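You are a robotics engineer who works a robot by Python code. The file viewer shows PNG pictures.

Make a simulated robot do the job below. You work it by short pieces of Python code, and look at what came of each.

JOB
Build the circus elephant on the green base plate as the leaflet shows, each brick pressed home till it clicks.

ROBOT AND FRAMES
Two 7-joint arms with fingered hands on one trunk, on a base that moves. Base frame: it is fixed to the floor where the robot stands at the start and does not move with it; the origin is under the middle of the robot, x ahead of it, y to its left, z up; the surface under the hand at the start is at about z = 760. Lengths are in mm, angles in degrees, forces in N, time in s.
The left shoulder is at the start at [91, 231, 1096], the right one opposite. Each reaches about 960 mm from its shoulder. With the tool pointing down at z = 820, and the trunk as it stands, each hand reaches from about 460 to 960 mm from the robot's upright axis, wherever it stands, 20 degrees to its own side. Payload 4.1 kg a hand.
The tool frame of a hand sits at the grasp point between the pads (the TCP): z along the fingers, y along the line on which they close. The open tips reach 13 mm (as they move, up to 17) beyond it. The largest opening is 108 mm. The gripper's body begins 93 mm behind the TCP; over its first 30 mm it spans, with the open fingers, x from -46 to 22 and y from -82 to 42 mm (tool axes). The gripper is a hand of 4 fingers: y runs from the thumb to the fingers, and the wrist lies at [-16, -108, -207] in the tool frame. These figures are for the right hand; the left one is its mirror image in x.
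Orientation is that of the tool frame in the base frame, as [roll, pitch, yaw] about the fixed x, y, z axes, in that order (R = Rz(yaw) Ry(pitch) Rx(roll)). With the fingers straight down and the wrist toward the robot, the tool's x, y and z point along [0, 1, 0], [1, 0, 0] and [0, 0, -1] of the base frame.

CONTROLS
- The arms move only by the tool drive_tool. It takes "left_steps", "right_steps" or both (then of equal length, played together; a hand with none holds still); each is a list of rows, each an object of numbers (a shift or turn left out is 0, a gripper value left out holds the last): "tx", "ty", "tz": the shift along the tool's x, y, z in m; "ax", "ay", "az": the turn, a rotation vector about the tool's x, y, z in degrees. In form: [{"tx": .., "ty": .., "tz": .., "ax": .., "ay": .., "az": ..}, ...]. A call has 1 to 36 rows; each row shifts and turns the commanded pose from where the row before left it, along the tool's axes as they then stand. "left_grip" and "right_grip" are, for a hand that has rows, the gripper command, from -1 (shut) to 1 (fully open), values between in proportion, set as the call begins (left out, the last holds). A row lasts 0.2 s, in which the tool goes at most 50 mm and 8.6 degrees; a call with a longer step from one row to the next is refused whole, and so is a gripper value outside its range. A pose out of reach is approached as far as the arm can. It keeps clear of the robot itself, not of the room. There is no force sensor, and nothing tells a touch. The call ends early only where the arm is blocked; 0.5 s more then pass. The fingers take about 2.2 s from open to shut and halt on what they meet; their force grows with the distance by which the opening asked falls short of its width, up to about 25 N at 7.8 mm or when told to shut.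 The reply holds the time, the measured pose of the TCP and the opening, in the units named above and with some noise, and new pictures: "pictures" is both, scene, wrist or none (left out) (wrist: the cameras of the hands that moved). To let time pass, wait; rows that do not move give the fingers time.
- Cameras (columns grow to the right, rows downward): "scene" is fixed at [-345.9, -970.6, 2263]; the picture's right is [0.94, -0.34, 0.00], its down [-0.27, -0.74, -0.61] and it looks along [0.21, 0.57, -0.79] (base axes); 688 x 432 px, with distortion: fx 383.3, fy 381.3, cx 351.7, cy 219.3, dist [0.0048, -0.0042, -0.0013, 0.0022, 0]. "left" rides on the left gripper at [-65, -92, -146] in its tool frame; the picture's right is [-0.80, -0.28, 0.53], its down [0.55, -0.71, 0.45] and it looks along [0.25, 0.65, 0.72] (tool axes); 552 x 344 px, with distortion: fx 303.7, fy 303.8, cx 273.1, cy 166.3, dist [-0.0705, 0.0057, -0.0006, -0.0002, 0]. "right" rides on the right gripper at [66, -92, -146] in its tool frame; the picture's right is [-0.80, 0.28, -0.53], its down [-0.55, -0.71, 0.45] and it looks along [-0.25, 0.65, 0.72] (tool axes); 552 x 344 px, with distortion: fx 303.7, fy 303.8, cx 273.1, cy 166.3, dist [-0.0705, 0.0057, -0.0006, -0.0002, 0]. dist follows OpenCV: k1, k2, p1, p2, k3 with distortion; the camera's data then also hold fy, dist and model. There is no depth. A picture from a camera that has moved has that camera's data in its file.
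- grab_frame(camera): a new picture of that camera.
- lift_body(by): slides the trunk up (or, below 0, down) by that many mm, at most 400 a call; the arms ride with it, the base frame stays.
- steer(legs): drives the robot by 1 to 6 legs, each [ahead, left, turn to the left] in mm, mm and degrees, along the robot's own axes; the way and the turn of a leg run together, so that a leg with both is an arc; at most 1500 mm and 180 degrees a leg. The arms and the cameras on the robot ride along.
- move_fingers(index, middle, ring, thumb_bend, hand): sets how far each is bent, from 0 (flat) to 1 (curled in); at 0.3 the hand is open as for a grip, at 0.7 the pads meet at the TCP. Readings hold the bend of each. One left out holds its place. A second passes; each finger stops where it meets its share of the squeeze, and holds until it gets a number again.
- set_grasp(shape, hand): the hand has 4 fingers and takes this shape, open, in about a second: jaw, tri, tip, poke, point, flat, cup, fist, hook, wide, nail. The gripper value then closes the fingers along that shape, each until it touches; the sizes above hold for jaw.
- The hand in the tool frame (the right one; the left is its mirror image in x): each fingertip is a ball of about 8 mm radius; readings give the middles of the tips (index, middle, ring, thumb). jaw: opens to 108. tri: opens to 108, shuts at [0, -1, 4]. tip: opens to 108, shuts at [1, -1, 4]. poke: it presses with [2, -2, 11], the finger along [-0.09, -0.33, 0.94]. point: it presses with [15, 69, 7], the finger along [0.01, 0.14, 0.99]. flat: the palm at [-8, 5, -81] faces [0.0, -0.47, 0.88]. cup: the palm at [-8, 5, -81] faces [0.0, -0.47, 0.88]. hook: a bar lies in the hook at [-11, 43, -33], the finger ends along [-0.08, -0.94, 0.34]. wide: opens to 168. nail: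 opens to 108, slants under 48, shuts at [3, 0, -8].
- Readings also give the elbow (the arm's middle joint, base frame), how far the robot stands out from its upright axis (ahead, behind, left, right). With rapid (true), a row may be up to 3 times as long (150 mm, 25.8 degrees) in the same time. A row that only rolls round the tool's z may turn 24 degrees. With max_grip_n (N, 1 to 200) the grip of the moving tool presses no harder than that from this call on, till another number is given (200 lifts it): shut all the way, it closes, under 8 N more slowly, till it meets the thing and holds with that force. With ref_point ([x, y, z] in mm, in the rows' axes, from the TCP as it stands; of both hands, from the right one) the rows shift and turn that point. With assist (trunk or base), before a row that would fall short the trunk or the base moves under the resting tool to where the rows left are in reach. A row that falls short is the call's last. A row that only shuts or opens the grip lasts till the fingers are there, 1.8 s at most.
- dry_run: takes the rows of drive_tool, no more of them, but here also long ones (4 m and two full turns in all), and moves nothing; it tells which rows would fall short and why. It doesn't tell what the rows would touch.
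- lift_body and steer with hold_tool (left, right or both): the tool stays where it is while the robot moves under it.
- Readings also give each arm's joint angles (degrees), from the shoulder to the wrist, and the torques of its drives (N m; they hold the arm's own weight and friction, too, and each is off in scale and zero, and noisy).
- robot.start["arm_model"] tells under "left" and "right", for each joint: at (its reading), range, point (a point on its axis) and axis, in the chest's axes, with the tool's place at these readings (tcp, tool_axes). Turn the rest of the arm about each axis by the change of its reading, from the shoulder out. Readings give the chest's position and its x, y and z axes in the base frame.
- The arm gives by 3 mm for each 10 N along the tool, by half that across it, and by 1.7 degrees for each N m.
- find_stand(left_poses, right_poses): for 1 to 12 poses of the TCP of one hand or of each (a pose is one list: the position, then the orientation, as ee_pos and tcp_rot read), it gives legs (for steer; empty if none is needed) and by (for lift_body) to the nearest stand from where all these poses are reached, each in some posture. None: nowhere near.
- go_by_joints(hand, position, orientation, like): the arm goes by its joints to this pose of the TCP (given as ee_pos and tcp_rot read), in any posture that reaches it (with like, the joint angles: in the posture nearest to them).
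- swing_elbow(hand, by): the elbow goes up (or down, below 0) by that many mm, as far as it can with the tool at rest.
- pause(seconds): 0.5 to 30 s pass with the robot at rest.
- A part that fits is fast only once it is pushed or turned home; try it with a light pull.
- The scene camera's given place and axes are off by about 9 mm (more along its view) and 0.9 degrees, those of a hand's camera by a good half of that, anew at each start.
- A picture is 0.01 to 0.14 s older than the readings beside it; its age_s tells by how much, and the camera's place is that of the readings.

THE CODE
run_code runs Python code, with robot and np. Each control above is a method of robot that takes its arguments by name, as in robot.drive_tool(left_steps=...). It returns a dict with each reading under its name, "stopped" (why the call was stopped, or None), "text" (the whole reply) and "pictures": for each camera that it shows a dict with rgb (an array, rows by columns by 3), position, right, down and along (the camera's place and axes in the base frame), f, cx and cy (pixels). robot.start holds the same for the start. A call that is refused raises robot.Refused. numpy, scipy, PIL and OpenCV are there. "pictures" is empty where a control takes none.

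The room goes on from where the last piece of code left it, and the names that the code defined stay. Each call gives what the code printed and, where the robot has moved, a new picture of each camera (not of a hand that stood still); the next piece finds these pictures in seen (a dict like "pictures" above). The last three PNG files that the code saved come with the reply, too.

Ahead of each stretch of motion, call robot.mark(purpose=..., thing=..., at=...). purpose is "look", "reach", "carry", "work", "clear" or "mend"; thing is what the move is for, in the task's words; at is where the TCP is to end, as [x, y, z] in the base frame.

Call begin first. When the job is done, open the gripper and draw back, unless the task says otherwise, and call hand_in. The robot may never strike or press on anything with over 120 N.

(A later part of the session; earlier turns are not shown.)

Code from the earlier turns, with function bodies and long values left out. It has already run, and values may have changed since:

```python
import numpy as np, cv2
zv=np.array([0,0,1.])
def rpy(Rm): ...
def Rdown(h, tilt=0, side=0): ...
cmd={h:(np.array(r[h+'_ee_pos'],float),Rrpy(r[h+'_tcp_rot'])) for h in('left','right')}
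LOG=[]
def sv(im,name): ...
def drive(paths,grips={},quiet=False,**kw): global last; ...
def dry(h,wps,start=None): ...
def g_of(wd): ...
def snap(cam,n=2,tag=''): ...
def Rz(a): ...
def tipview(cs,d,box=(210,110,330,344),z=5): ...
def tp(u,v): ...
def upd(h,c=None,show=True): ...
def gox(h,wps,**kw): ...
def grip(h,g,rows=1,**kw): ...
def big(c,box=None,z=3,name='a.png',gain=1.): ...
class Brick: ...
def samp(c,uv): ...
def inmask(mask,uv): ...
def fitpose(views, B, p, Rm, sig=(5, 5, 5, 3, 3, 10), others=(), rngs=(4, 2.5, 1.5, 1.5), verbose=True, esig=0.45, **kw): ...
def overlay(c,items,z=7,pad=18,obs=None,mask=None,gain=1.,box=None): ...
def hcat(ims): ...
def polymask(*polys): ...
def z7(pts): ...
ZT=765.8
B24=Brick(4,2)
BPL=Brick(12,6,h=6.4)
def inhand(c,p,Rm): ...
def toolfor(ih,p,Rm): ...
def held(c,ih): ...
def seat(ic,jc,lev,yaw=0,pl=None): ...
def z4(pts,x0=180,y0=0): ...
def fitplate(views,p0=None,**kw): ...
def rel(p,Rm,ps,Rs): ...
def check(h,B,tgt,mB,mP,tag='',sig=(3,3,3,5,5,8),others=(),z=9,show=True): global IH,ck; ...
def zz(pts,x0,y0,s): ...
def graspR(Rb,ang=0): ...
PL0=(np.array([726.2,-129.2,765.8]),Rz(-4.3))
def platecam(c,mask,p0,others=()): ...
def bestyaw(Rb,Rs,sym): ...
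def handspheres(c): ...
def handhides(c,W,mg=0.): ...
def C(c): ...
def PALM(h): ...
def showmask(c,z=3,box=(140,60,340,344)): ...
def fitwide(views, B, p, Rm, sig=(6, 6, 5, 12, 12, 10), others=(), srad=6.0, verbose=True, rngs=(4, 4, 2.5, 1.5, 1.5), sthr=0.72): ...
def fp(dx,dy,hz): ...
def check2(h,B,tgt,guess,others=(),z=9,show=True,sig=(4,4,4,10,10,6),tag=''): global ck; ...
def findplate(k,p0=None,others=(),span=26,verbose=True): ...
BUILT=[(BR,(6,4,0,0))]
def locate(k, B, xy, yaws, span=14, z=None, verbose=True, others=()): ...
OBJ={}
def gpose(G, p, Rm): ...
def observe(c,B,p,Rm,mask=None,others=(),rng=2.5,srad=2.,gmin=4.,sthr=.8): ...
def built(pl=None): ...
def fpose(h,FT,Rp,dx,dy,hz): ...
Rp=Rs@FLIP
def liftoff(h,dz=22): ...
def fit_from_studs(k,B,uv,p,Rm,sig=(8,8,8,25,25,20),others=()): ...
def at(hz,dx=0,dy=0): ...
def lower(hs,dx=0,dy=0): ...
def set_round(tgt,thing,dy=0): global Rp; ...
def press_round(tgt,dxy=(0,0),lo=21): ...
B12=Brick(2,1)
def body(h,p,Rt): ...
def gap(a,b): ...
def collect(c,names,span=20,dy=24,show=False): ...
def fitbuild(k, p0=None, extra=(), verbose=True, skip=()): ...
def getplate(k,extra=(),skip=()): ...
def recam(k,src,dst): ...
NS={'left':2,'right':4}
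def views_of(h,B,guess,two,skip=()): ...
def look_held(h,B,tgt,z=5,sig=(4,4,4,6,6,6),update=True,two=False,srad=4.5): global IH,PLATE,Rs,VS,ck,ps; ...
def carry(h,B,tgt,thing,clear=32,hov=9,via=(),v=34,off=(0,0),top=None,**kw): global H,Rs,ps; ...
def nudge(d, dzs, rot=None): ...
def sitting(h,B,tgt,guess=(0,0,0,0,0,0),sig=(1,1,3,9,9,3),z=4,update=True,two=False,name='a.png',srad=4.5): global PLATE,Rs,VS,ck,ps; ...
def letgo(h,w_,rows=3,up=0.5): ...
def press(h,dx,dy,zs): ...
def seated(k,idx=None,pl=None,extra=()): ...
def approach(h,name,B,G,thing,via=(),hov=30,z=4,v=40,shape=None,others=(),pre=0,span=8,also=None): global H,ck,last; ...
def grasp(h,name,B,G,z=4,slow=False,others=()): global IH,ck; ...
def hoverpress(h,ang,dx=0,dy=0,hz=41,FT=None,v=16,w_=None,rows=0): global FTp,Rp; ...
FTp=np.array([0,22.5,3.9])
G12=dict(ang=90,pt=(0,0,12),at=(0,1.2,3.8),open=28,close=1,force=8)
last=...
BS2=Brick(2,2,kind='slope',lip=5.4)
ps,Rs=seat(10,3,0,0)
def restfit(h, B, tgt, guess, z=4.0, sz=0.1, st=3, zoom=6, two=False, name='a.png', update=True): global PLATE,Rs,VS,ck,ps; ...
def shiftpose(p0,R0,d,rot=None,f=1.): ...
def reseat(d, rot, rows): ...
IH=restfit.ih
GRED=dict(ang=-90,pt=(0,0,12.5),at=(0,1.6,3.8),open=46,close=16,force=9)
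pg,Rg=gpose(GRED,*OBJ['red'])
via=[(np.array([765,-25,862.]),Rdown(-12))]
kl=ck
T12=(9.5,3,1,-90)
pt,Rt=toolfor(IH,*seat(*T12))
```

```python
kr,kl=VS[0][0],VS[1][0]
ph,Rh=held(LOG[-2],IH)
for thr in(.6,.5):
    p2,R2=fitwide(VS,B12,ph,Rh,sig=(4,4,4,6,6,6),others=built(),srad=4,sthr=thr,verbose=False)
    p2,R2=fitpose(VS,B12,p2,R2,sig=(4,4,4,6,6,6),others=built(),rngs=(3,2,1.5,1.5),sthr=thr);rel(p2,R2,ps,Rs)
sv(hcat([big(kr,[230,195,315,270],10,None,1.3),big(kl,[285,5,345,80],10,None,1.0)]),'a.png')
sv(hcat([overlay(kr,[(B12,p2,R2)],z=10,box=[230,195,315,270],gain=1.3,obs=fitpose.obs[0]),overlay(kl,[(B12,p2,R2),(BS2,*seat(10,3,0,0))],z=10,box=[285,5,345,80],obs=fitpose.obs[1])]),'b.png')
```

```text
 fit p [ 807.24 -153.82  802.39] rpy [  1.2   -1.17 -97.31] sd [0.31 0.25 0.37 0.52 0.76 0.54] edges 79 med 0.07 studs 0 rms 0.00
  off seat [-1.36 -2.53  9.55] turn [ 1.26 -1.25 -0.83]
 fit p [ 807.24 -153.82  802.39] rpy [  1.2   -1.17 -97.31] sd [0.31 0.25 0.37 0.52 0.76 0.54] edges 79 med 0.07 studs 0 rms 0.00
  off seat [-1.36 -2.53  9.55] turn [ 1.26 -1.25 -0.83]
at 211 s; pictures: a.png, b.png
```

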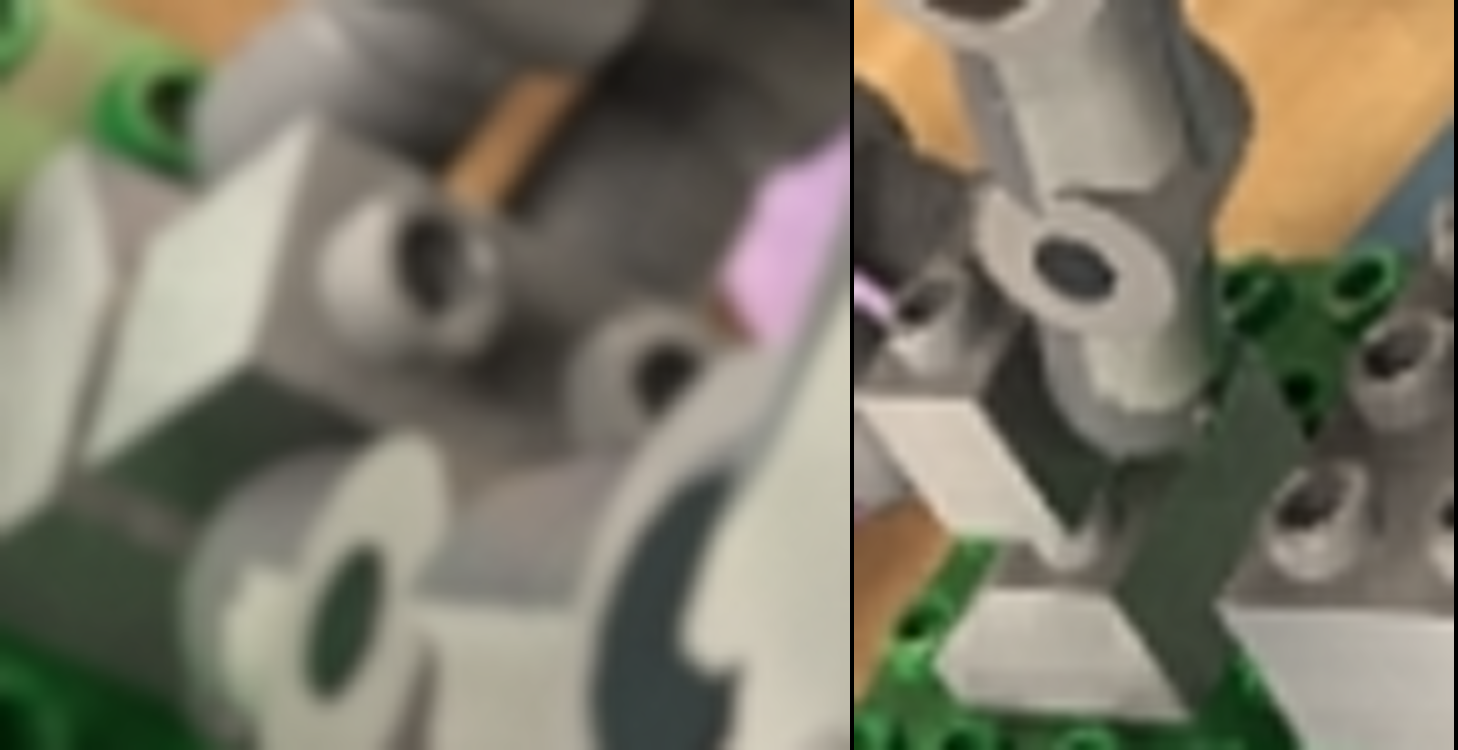

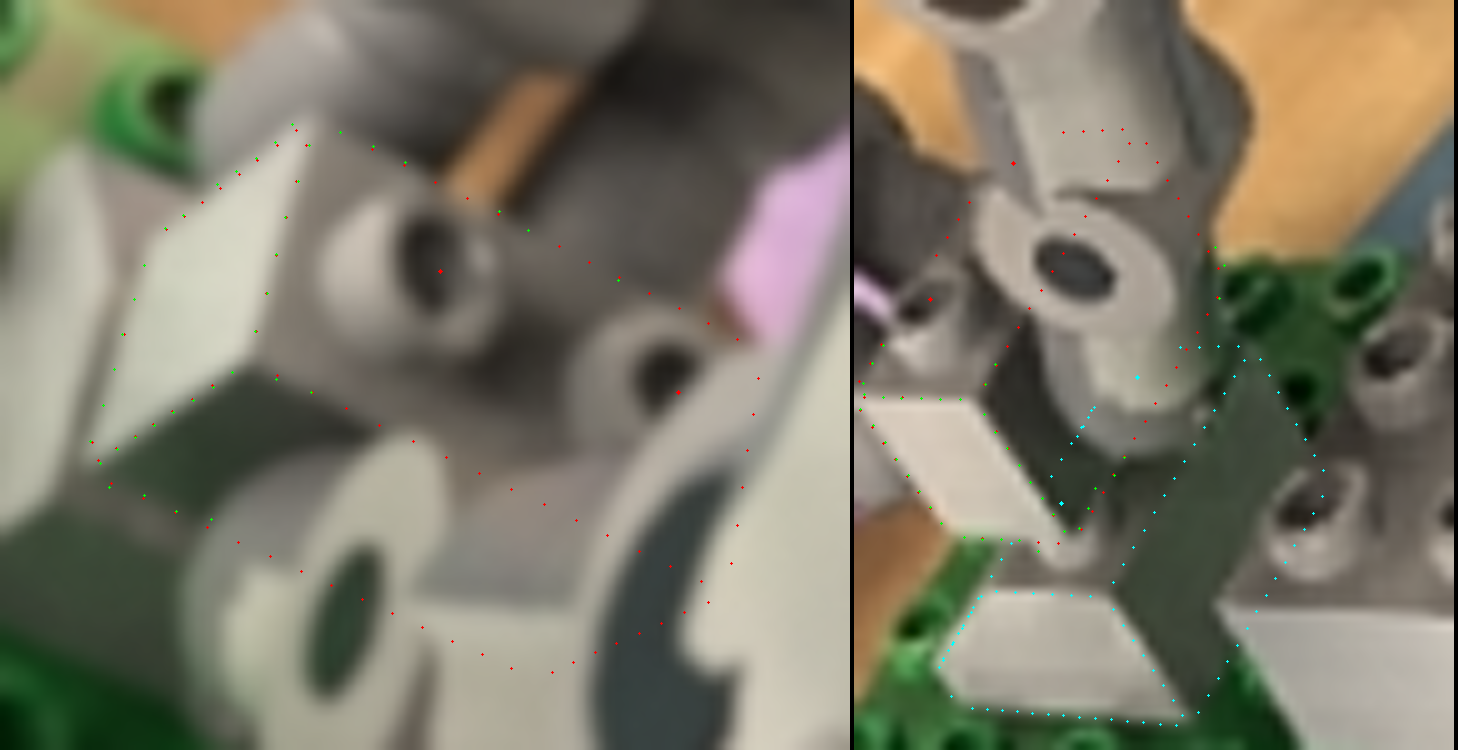

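```python
lower([8.5,6,4.2,3.2])
d=look_held('right',B12,T12,two=True,update=False,z=7)
```

```text
right t=212.6 pos [ 811.5 -155.2  811.8] rot [177.9, -1.1, 78.8] err [-0.79  1.28 -1.18] aerr [-0.21, -0.3, 0.17] w 10.4 q [71.1, 3.3, -59.2, 68.7, 28.6, -78.7, 64.1] stopped None
 plate[right] [ 753.88 -149.03  767.06] [ 0.22  0.14 -6.43] studs 18 rms 0.28
 plate[left] [ 753.5  -149.05  766.72] [-0.2  -0.15 -7.03] studs 45 rms 0.12
 fit p [ 809.64 -156.27  795.57] rpy [  0.06  -0.83 -97.48] sd [0.32 0.24 0.37 0.53 0.82 0.55] edges 75 med 0.07 studs 0 rms 0.00
  in hand [-2.03 -0.99 14.49] [177.97   1.62 176.24] w 10.4 give [ 0.38 -0.61 -0.99]
  off seat [0.83 0.14 3.05] turn [ 0.19 -1.04 -1.05]
at 213 s; pictures: scene, right, a.png
```

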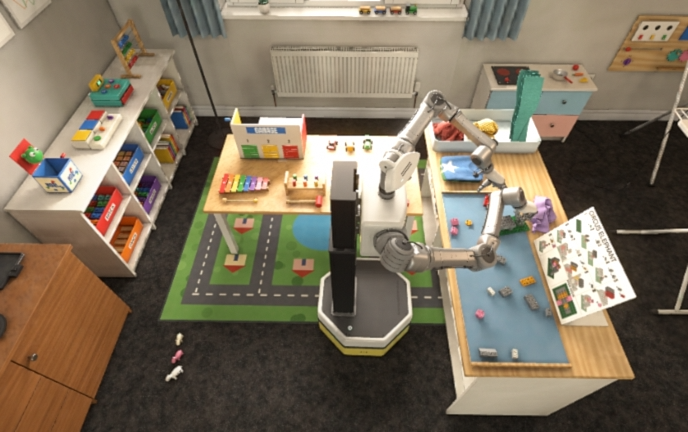

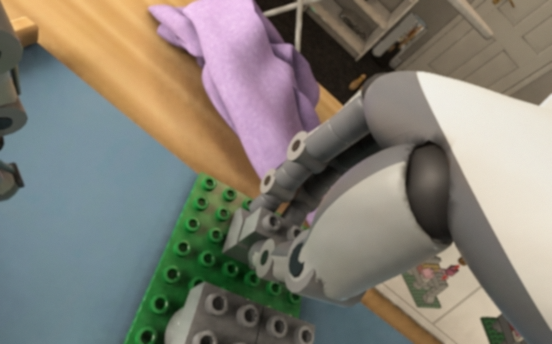

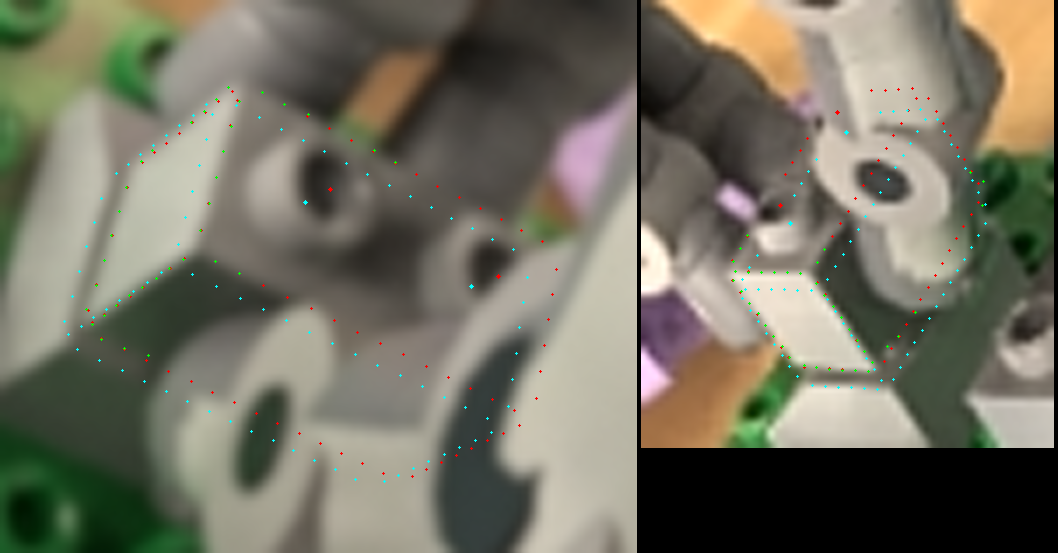

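```python
reseat((0.7,0.1),(0,0,-0.6),[(1,0.2),(1,-1.0)])
robot.mark(purpose='work',thing='grey 1x2 brick (trunk): press home',at=toolfor(IH,ps,Rs)[0].tolist())
p0,R0=cmd['right']
drive({'right':[(p0-zv*z,R0) for z in(1,3,5,7,7)]},{'right':g_of(1)},max_grip_n=16)
d=look_held('right',B12,T12,two=True,update=False,z=7);print(last['right_fingertips'])
```

```text
right t=213.5 pos [ 810.9 -155.8  810.3] rot [178.1, -1.1, 79.2] err [-1.35 -0.04 -1.68] aerr [-0.17, -0.1, -0.03] w 10.3 q [71.1, 3.3, -59.2, 68.6, 28.7, -78.3, 63.7] stopped None
right t=214.7 pos [ 811.9 -154.1  806.8] rot [178.1, -1.2, 79.3] err [-0.35  1.66  1.82] aerr [-0.08, -0.12, 0.07] w 9.8 q [70.8, 3.2, -59.3, 68.3, 28.4, -77.9, 63.6] stopped None
 plate[right] [ 754.36 -146.88  767.83] [ 0.15  0.07 -6.24] studs 17 rms 0.19
 plate[left] [ 753.85 -148.75  766.74] [-0.16 -0.09 -6.94] studs 45 rms 0.12
 fit p [ 810.17 -153.82  793.25] rpy [ -0.78  -1.72 -96.11] sd [0.35 0.27 0.33 0.9  1.05 0.6 ] edges 61 med 0.17 studs 2 rms 0.13
  in hand [-2.37 -0.84 13.88] [177.05   2.66 175.35] w 9.8 give [0.87 1.45 4.09]
  off seat [ 0.76  0.21 -0.12] turn [-0.72 -1.88  0.12]
[[8.5, 10.7, 5.4], [-9.7, 12.0, 4.3], [-27.2, -6.1, -71.8], [-0.3, -15.2, 3.0]]
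at 215 s; pictures: scene, right, a.png
```

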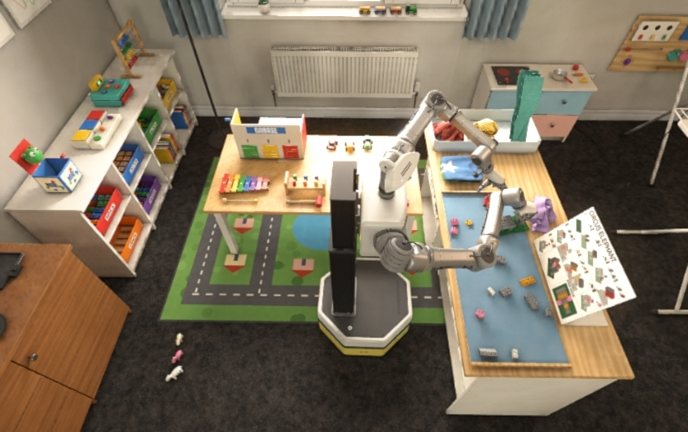

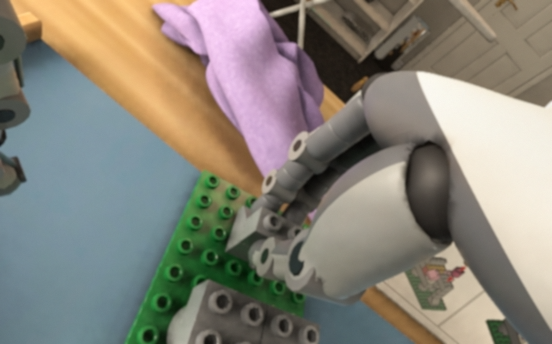

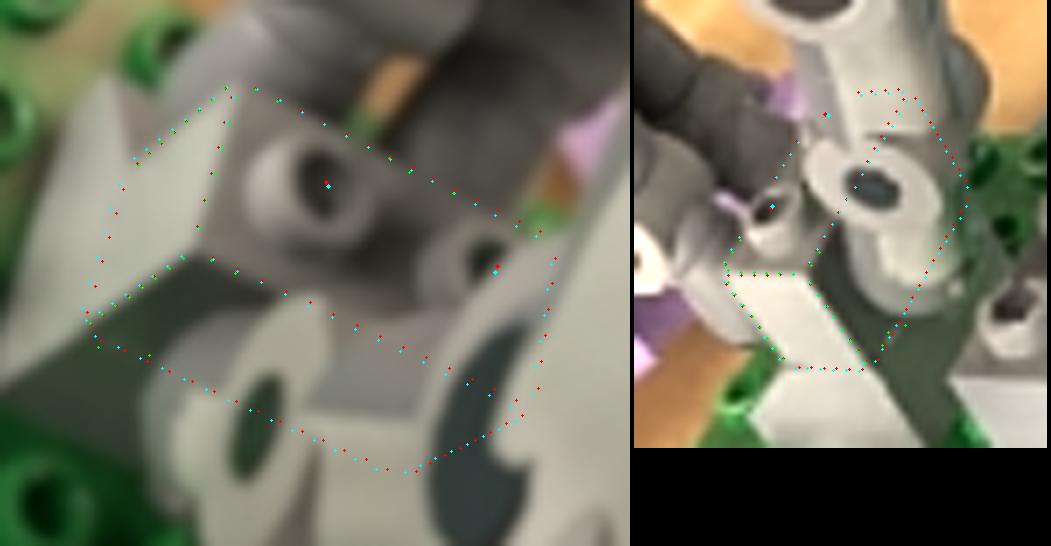

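```python
drive({'right':[(p0-zv*z,R0) for z in(9.5,9.5,6,3,1.5)]})
robot.mark(purpose='clear',thing='grey 1x2 brick (trunk)',at=(p0+zv*40).tolist())
letgo('right',25,rows=2,up=0.8)
BUILT.append((B12,T12))
G24L=dict(ang=180,pt=(0,0,12.5),at=(0,1.6,3.8),open=78,close=48,force=9)
pg,Rg=gpose(G24L,*OBJ['g24b']);print(pg,rpy(Rg))
p0,R0=cmd['right']
drive({'right':[(p0+zv*z,R0) for z in(8,22,38)]},quiet=True)
dry('right',[(pg+zv*75,Rg),(pg+zv*40,Rg),(pg,Rg)])
```

```text
right t=216.0 pos [ 810.1 -154.8  808.2] rot [178.2, -1.2, 79.3] err [-2.15  0.96 -2.28] aerr [-0.06, -0.02, 0.08] w 9.4 q [70.7, 3.3, -59.0, 68.7, 28.6, -78.2, 63.4] stopped None
[ 616.99 -538.62  782.1 ] [180.     0.   176.39]
6 every row is in reach
at 219 s; pictures: scene, right
```

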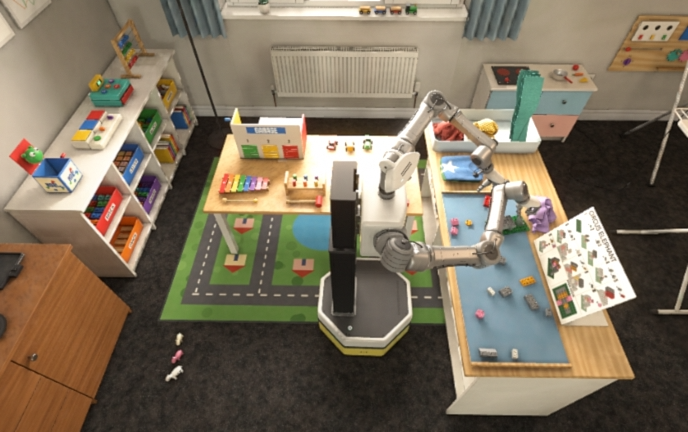

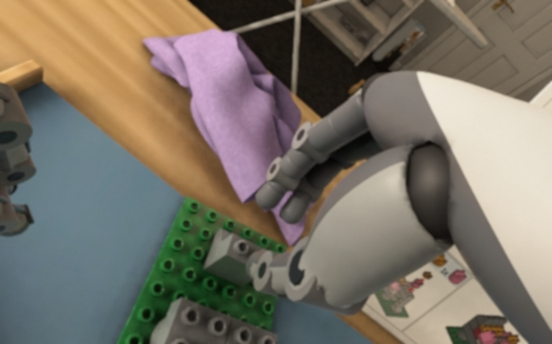

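```python
approach('right','g24b',B24,G24L,'grey 2x4 brick',via=[(pg+zv*70+np.array([15,40,0]),Rdown(78))],hov=42,span=8)
sv(big(ck,None,3,None),'c.png')
c=snap('left',NS['left'],tag='chk');k=C(c);upd('left',c,False);PLATE=getplate(k);seated(k,[-1,-2],PLATE)
H='left';robot.mark(purpose='reach',thing='red 2x4 brick',at=gpose(GRED,*OBJ['red'])[0].tolist())
drive({'left':[cmd['left']]},{'left':g_of(46)},quiet=True) if False else None
grasp('left','red',B24,GRED,slow=True)
print(last['left_fingertips'])
```

```text
right t=222.1 pos [ 618.6 -540.1  824.2] rot [179.5, 0.2, 176.9] err [-0.62  1.01 -1.79] aerr [0.29, -0.13, 0.65] w 76.1 q [61.6, 46.6, -37.9, 71.6, 104.7, -96.1, -72.4] stopped None
 coarse 0.63 618.091458396325 -537.0200951402683 -93.61103508942648
 fit p [ 617.89 -537.16  766.01] rpy [ -0.03  -0.03 -93.7 ] sd [0.14 0.17 0.32 0.16 0.18 0.13] edges 135 med 0.09 studs 8 rms 0.07
  moved from guess [ 0.8  -0.14  0.21] -0.1
 plate[left] [ 753.08 -148.79  766.71] [-0.17 -0.09 -7.39] studs 48 rms 0.10
   brick (10, 3, 0, 0) dz 0.50 +- 0.21 tilt [ 1.21 -0.87] studs 0 edges 54
   brick (9.5, 3, 1, -90) dz -0.36 +- 0.13 tilt [-0.81  0.38] studs 2 edges 61
left t=224.5 pos [739.6  12.6 782.7] rot [179.8, 0.2, 47.9] err [-0.62  0.58  0.54] aerr [-0.01, -0.08, 0.02] w 44.9 q [81.6, 79.3, -99.6, 102.2, -101.7, 27.8, -151.4] stopped None
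 grip left 225.8 w 29.5 [[-8.9, 20.7, 4.2], [8.9, 21.7, 4.2], [27.1, -7.1, -64.4], [0.9, -22.7, 2.7]] None
 fit p [739.43  12.07 765.63] rpy [-0.43  0.73 46.97] sd [0.21 0.09 0.26 0.26 0.23 0.14] edges 77 med 0.13 studs 5 rms 0.10
  in hand [ 0.06  0.56 16.21] [179.95  -0.52   0.95] brick moved [-2.26 -1.27 -0.36] [-0.55  0.28 -0.96]
[[-8.9, 20.7, 4.2], [8.9, 21.7, 4.2], [27.1, -7.1, -64.4], [0.9, -22.7, 2.7]]
at 226 s; pictures: scene, right, left, a.png, c.png, b.png
```

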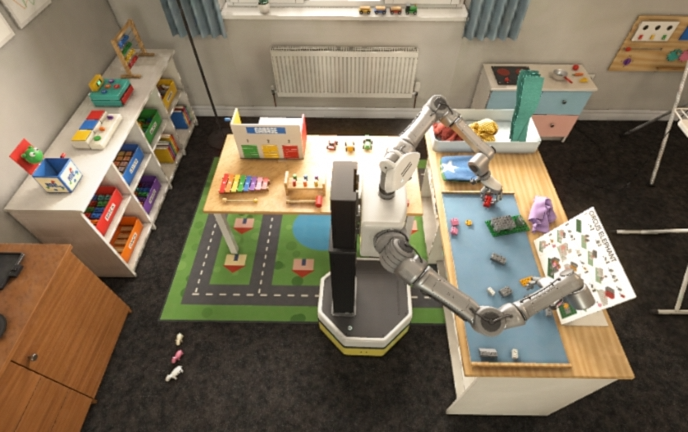

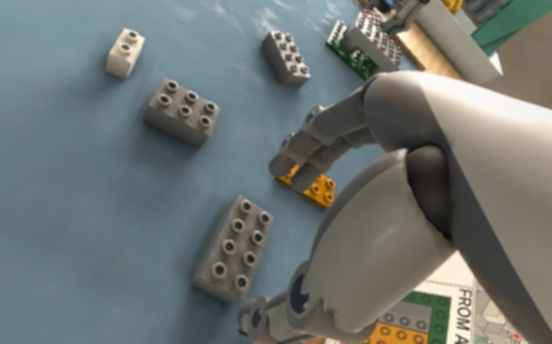

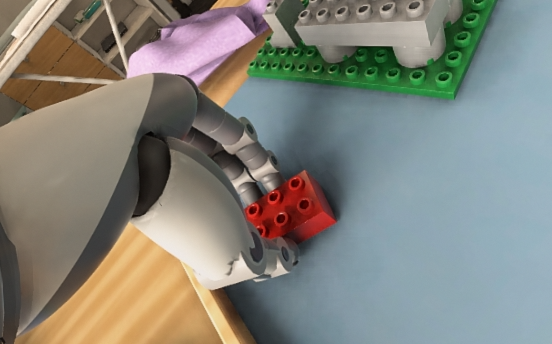

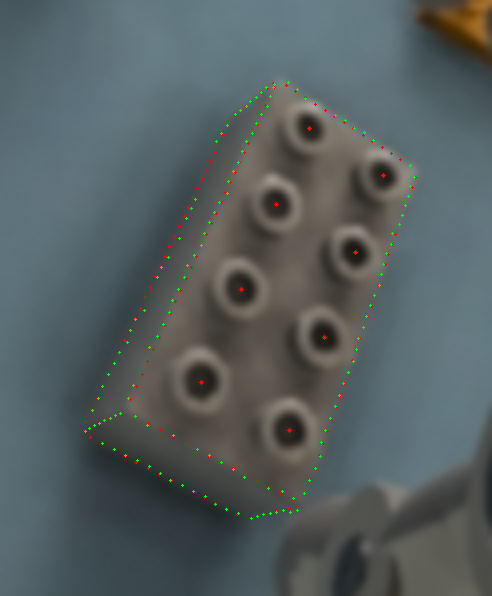

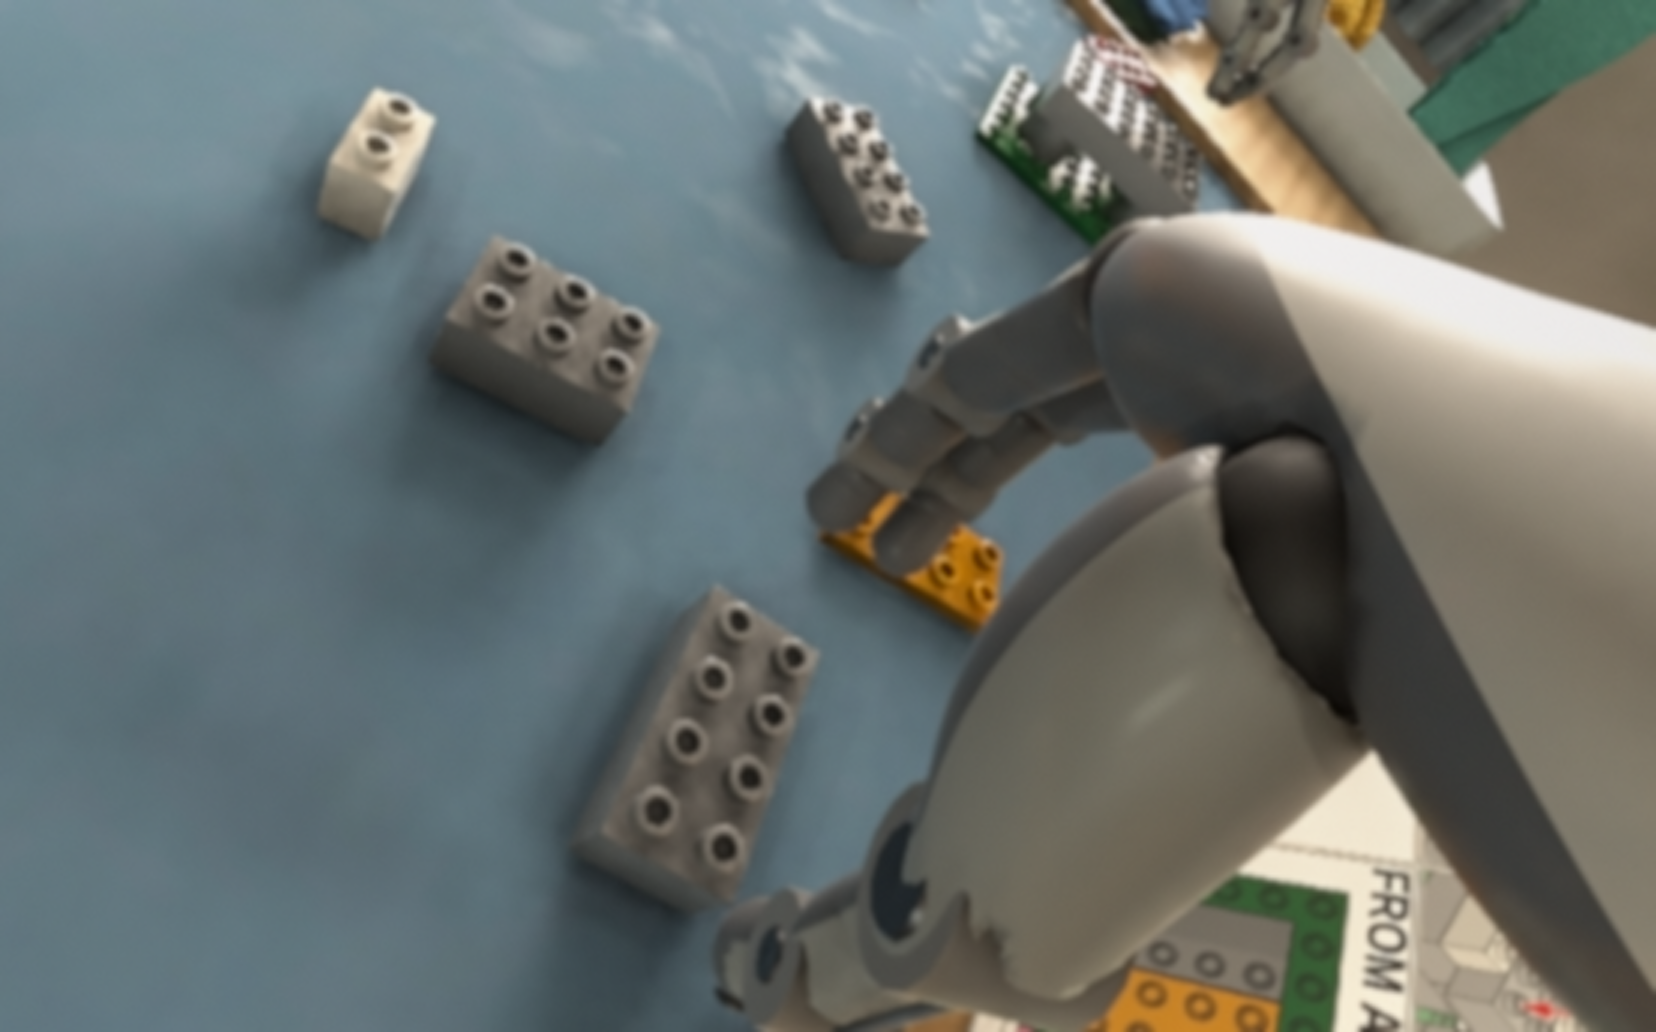

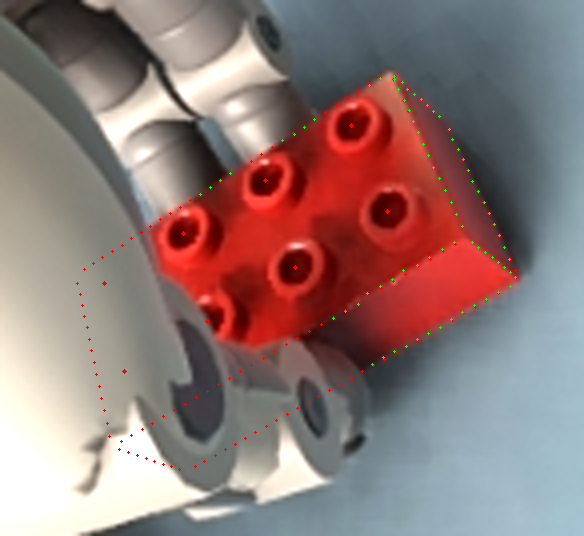

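```python
TRED=(4,3,2,90)
d=carry('left',B24,TRED,'red 2x4 brick',clear=55,hov=9,top=14,z=5)
```

```text
left t=228.3 pos [ 721.3 -145.3  838.2] rot [-179.7, -0.2, 83.5] err [0.08 0.8  1.44] aerr [-0.24, 0.16, -0.02] w 29.0 q [95.2, 54.1, -94.1, 101.9, -117.4, 68.6, -88.9] stopped None
 plate[left] [ 755.7  -149.7   767.51] [-0.02 -0.11 -7.39] studs 27 rms 0.12
 fit p [ 721.85 -145.19  823.78] rpy [ 0.88 -0.76 82.53] sd [0.24 0.08 0.3  0.21 0.28 0.14] edges 77 med 0.17 studs 5 rms 0.08
  in hand [-0.02 -0.1  15.76] [-179.28    0.33    0.94] w 29.0 give [ 1.27 -0.69  2.86]
  off seat [ 0.1   2.05 11.54] turn [ 0.99 -0.78 -0.08]
at 228 s; pictures: scene, left, a.png
```

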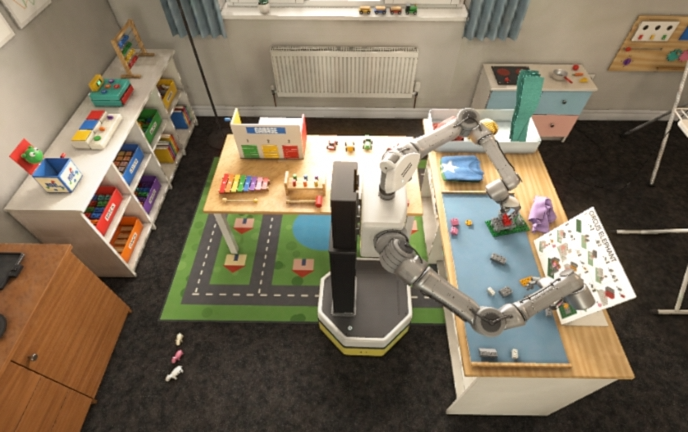

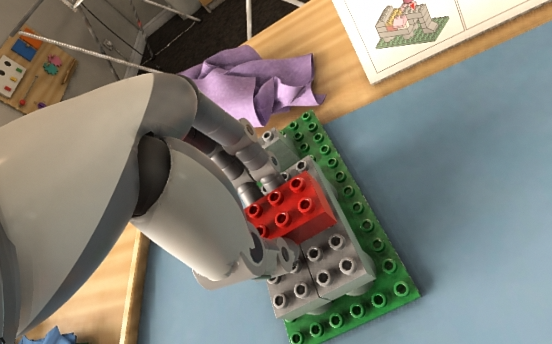

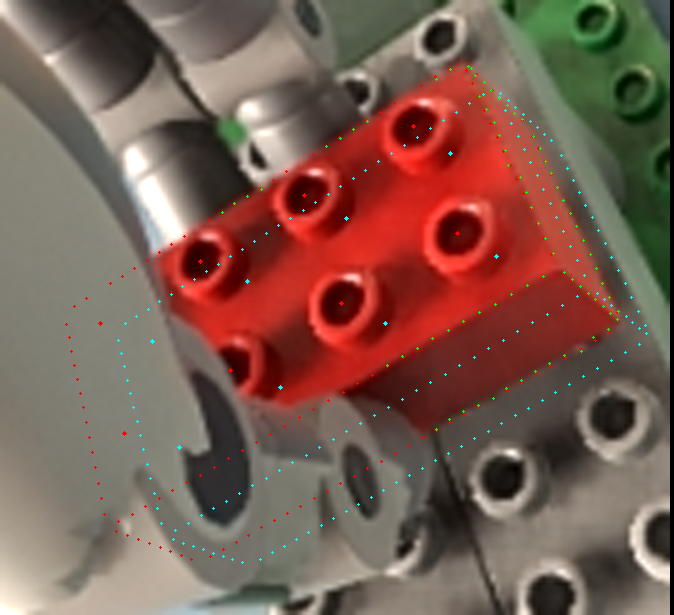

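```python
lower([9,6,4,2.8])
d=look_held('left',B24,TRED,update=False)
d2=restfit('left',B24,TRED,(0,0,0),z=3.3,name=None,update=False)
```

```text
left t=229.6 pos [ 722.9 -145.2  830.5] rot [179.2, 0.4, 83.5] err [-0.11  1.03  2.47] aerr [-0.06, 0.02, -0.09] w 29.1 q [94.4, 54.0, -94.3, 102.5, -119.8, 68.0, -87.1] stopped None
 plate[left] [ 754.47 -149.74  767.03] [-0.01 -0.04 -7.31] studs 26 rms 0.12
 fit p [ 723.29 -145.2   816.29] rpy [ 0.01  0.59 82.1 ] sd [0.24 0.08 0.29 0.2  0.27 0.13] edges 78 med 0.17 studs 5 rms 0.12
  in hand [-0.16 -0.03 15.37] [-179.03   -0.27    1.41] w 29.1 give [-0.67  0.51  0.86]
  off seat [ 0.52 -0.53  4.48] turn [ 0.05  0.57 -0.59]
 plate[left] [ 754.47 -149.74  767.02] [-0.02 -0.04 -7.31] studs 26 rms 0.12
 fit p [ 724.18 -145.06  815.17] rpy [-0.37  0.82 82.04] sd [0.1  0.06 0.1  0.2  0.26 0.14] edges 78 med 0.11 studs 5 rms 0.20
  off seat [ 0.77 -1.39  3.37] turn [-0.33  0.8  -0.64]
  in hand [ 0.08  0.82 16.51] [-179.41   -0.5     1.46] tips [[-10.3, 20.0, 4.1], [9.6, 20.3, 4.3], [2.0, -22.2, 2.9]] w 29.1
  tips on seat [[-9.3, -20.5, 16.1], [10.6, -20.5, 15.8], [2.4, 21.9, 16.6]]
at 230 s; pictures: scene, left, a.png
```

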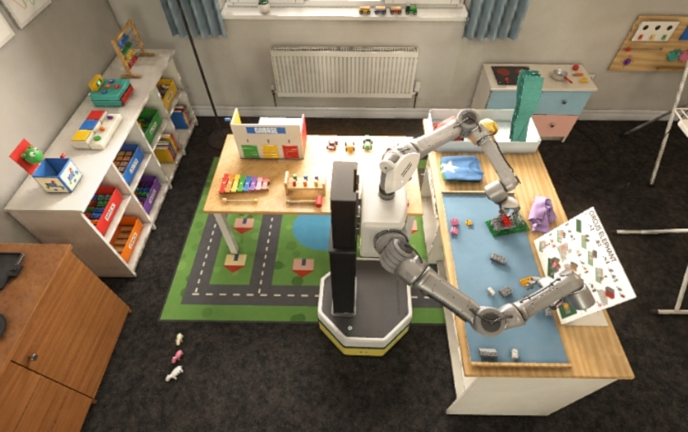

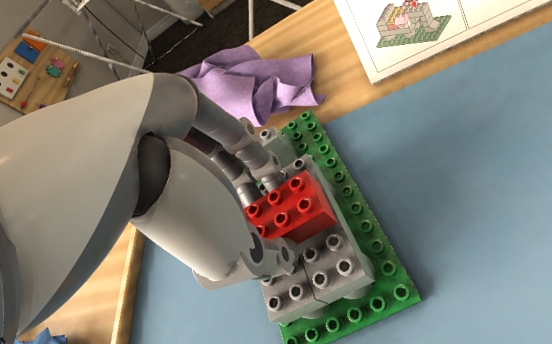

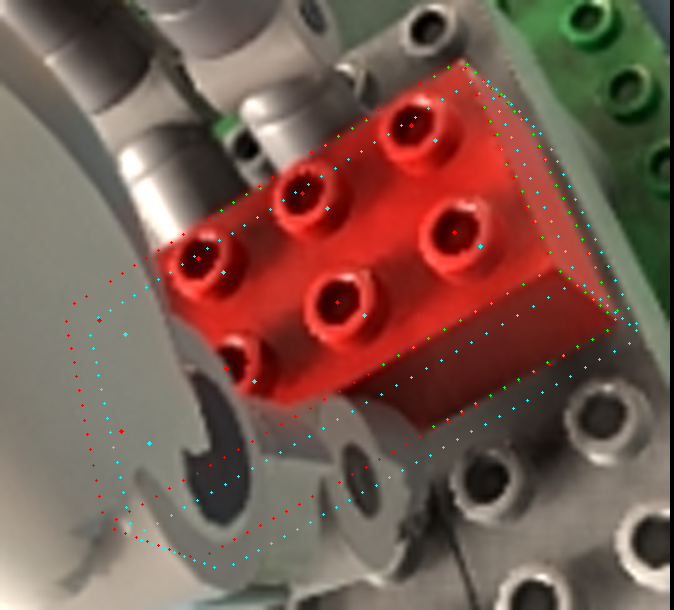

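```python
reseat((0.55,-0.8),(0,0,-0.6),[(1,0.2),(1,-1.0),(1,-2.0)])
d=look_held('left',B24,TRED,update=False)
if np.abs(d[0][:2]).max()<0.8:
    letgo('left',44,rows=3,up=1.5)
    robot.mark(purpose='work',thing='red 2x4 brick: press home',at=(ps+zv*30).tolist())
    hoverpress('left',-90,dx=0,dy=0,hz=40,FT=(0,44/2+7.5,4))
    d=sitting('left',B24,TRED,guess=(0,0,3.2,0,0,0),name='b.png')
```

```text
left t=230.7 pos [ 723.  -145.2  829.7] rot [179.1, 0.4, 83.9] err [0.85 1.47 3.67] aerr [-0.07, -0.08, -0.29] w 27.8 q [94.3, 53.8, -94.3, 102.3, -119.8, 68.3, -86.7] stopped None
 plate[left] [ 754.88 -148.2   768.11] [-0.02 -0.04 -7.3 ] studs 25 rms 0.12
 fit p [ 723.7  -143.67  817.35] rpy [-0.09  0.57 82.2 ] sd [0.23 0.08 0.28 0.19 0.27 0.13] edges 78 med 0.12 studs 5 rms 0.12
  in hand [ 0.02 -0.15 14.78] [-179.07   -0.33    1.79] w 27.8 give [0.69 2.26 3.33]
  off seat [ 0.51 -0.53  4.46] turn [-0.05  0.55 -0.5 ]
left t=234.2 pos [ 693.2 -140.5  853.8] rot [179.8, 0.1, 82.4] err [-0.59  2.04  0.38] aerr [-0.11, -0.09, -0.26] w 44.4 q [97.6, 55.8, -94.3, 107.7, -117.1, 70.2, -85.8] stopped None
 plate[left] [ 754.31 -150.25  766.46] [ 0.03  0.03 -7.3 ] studs 26 rms 0.12
 fit p [ 722.56 -146.4   815.33] rpy [-0.79  0.82 82.43] sd [0.2  0.09 0.26 0.22 0.28 0.18] edges 105 med 0.14 studs 5 rms 0.08
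  off seat [-0.19  0.01  4.05] turn [-0.82  0.85 -0.26]
  tips on seat [[-7.8, -0.5, 39.9], [10.2, -0.6, 38.1], [4.0, 59.5, 39.8]] give [-0.68  0.17 -1.42] tq [14.02, 1.98, 9.79, -2.35]
at 234 s; pictures: scene, left, a.png, b.png
```

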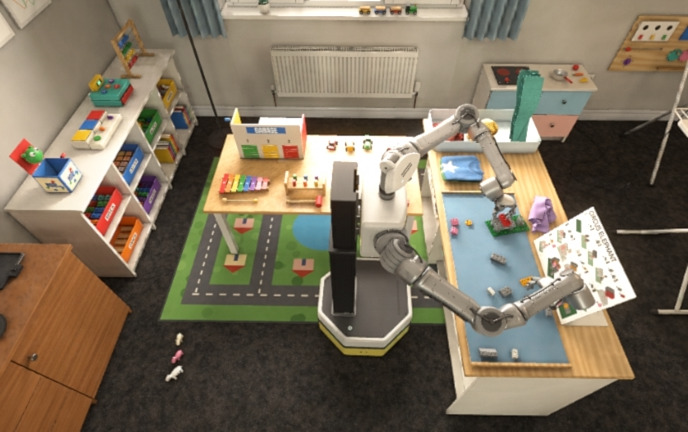

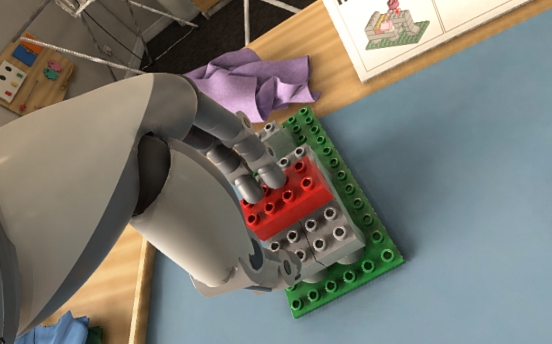

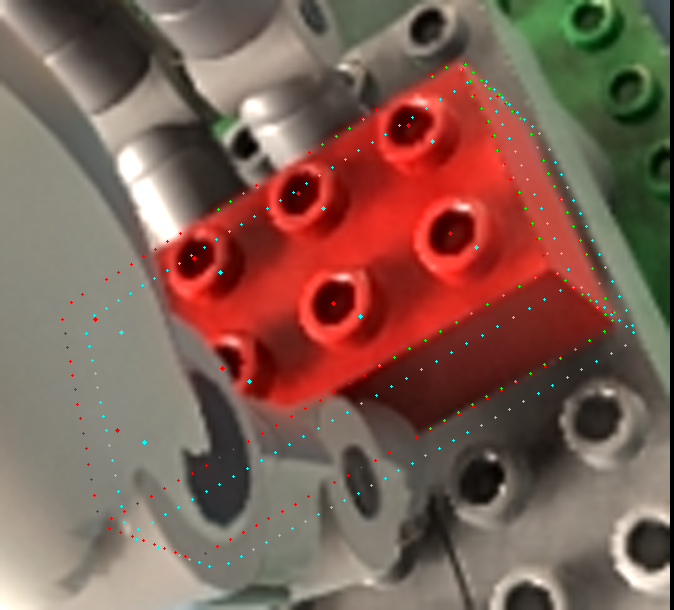

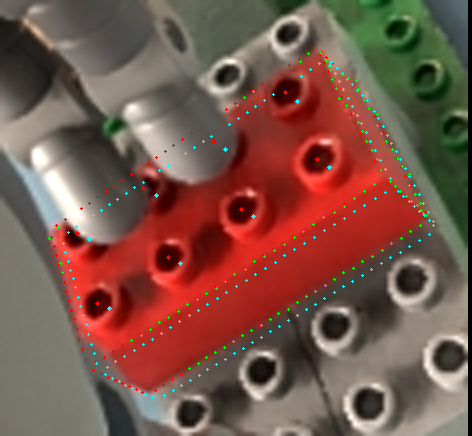

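```python
press('left',-0.7,0,[36,33,30,27,23,19,15,13.5,13.5])
d=sitting('left',B24,TRED,guess=(0,0,0.5,0,0,0),update=False,sig=(.3,.3,3,5,5,1),z=5)
```

```text
left t=236.4 pos [ 694.4 -142.9  843. ] rot [177.9, 0.1, 82.6] err [ 1.23  1.18 15.64] aerr [-0.35, -2.04, -0.05] w 42.8 q [96.4, 54.4, -94.8, 108.0, -120.8, 70.4, -83.0] stopped None
 plate[left] [ 753.2  -149.9   766.35] [ 0.01 -0.08 -7.45] studs 24 rms 0.12
 fit p [ 721.44 -145.96  811.75] rpy [-1.27 -0.07 82.49] sd [0.21 0.07 0.28 0.23 0.33 0.19] edges 96 med 0.12 studs 3 rms 0.09
  off seat [-0.2  -0.06  0.65] turn [-1.19 -0.05 -0.06]
  tips on seat [[-10.9, 2.5, 29.4], [8.5, 1.9, 29.6], [1.0, 59.4, 27.3]] give [-1.03 -0.87 14.38] tq [2.87, -0.7, 0.1, -0.62]
at 236 s; pictures: scene, left, a.png
```

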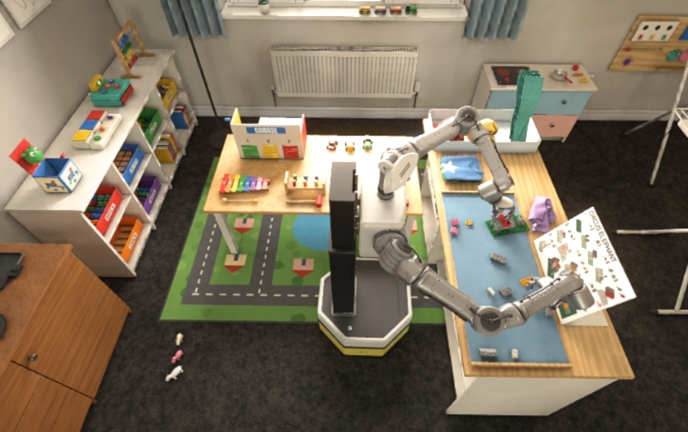

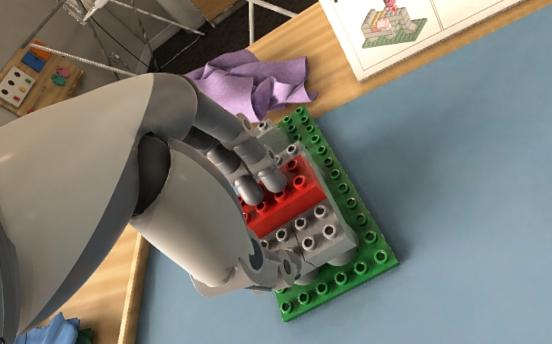

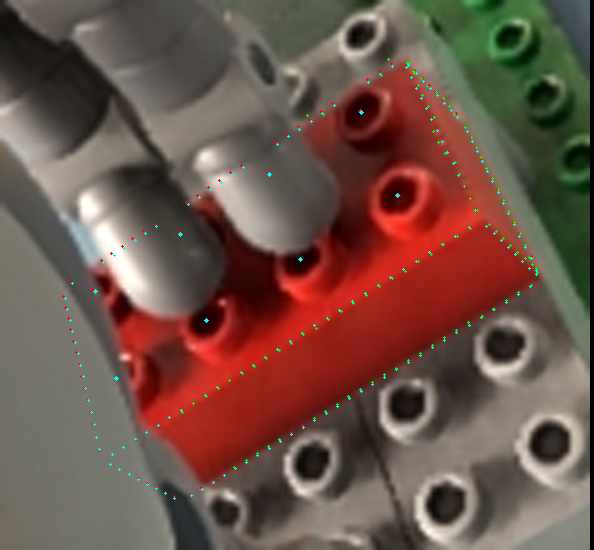

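```python
drive({'left':[fpose('left',FTp,Rp,-0.7,y,z) for y,z in[(-1.5,11.5),(-1.5,11.5),(0,16),(1,20),(2,24),(3,27),(4,30),(4.5,34),(4.5,44)]]},quiet=True)
BUILT.append((B24,TRED))
OBSL=(np.array([742,22,868.]),Rdown(-45))
robot.mark(purpose='clear',thing='red 2x4 brick',at=OBSL[0].tolist())
p0,R0=cmd['left']
gox('left',[(p0+np.array([0,10,14]),R0),OBSL],v=36)
def check(h='left',idx=(-1,),z=3,box=None):
    global PLATE,ck
    c=snap(h,NS[h],tag='chk');k=C(c);ck=k;upd(h,c,False);PLATE=getplate(k);seated(k,list(idx),PLATE);print('  plate from start',PLATE[0]-PL0[0],np.linalg.norm((PLATE[0]-PL0[0])[:2]).round(1))
    its=built();sv(overlay(k,[(BPL,*PLATE)][:0]+[its[i] for i in idx],z=z+2,pad=45,gain=1.1,box=box),'a.png')
check()
```

```text
left t=240.7 pos [740.3  21.8 867.4] rot [179.9, -0.1, 44.9] err [-1.62  0.76  0.76] aerr [-0.01, -0.22, -0.14] w 45.3 q [87.3, 85.4, -96.9, 103.3, -86.1, 34.4, -167.6] stopped None
 plate[left] [ 757.87 -149.56  766.43] [ 0.28 -0.19 -7.42] studs 42 rms 0.12
   brick (4, 3, 2, 90) dz 0.04 +- 0.06 tilt [ 0.05 -0.3 ] studs 8 edges 133
  plate from start [ 31.67 -20.36   0.63] 37.6
at 241 s; pictures: scene, left, a.png
```

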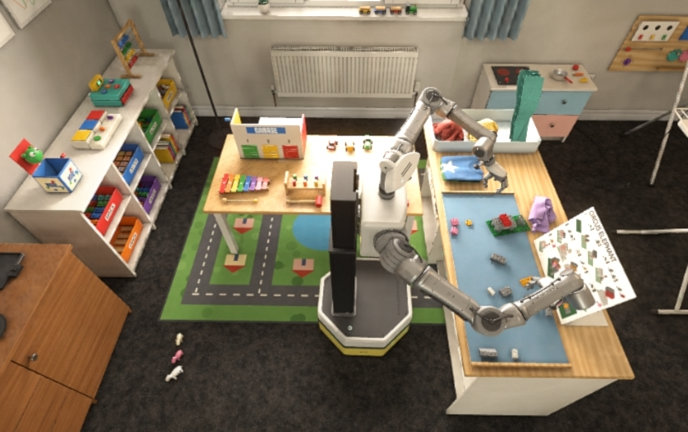

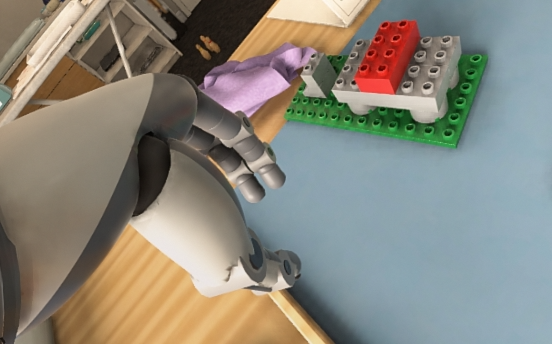

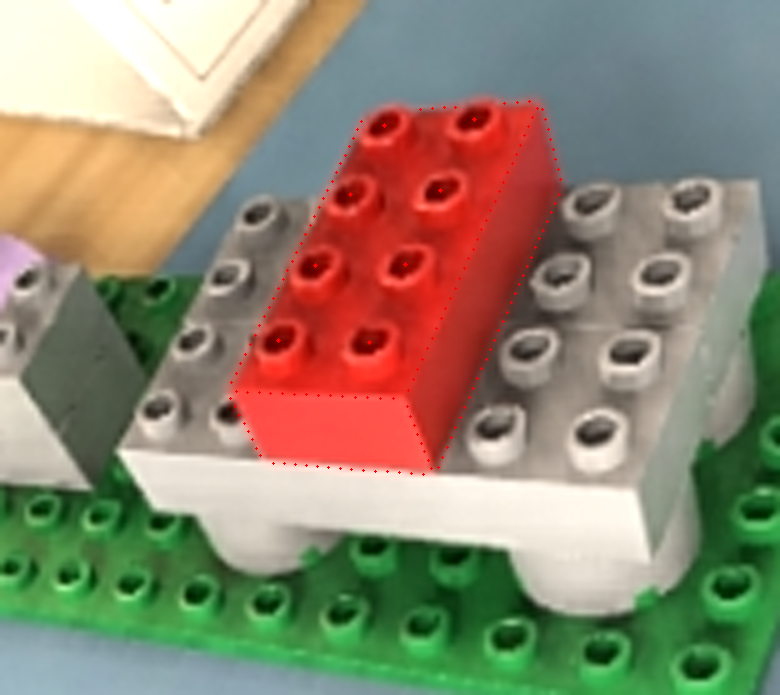

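```python
H='right';robot.mark(purpose='reach',thing='grey 2x4 brick',at=gpose(G24L,*OBJ['g24b'])[0].tolist())
grasp('right','g24b',B24,G24L);print(last['right_fingertips'])
TG=(2,3,2,-90)
pt,Rt=toolfor(IH,*seat(*TG));print(pt,rpy(Rt));t=dry('right',[(cmd['right'][0]+zv*60,cmd['right'][1]),(pt+zv*35,Rt),(pt,Rt)])
```

```text
right t=242.9 pos [ 616.4 -540.3  783.5] rot [-179.9, -0.1, 176.2] err [-0.28  0.02 -0.38] aerr [0.17, -0.12, 0.41] w 76.1 q [59.2, 45.9, -40.2, 71.3, 103.2, -92.7, -74.2] stopped None
 grip right 244.2 w 59.6 [[9.1, 37.3, 5.1], [-10.2, 38.1, 3.3], [-26.7, -6.9, -65.4], [-3.8, -37.2, 2.6]] None
 fit p [ 618.08 -535.64  767.25] rpy [  0.33   0.28 -93.47] sd [0.2  0.25 0.34 0.28 0.33 0.15] edges 89 med 0.14 studs 8 rms 0.10
  in hand [ 0.14  2.35 15.64] [-179.65   -0.22  -90.3 ] brick moved [0.19 1.52 1.23] [ 0.29 -0.38  0.23]
[[9.1, 37.3, 5.1], [-10.2, 38.1, 3.3], [-26.7, -6.9, -65.4], [-3.8, -37.2, 2.6]]
[ 694.1  -143.87  826.66] [179.94  -0.17 172.29]
6 every row is in reach
at 244 s; pictures: scene, right, b.png
```

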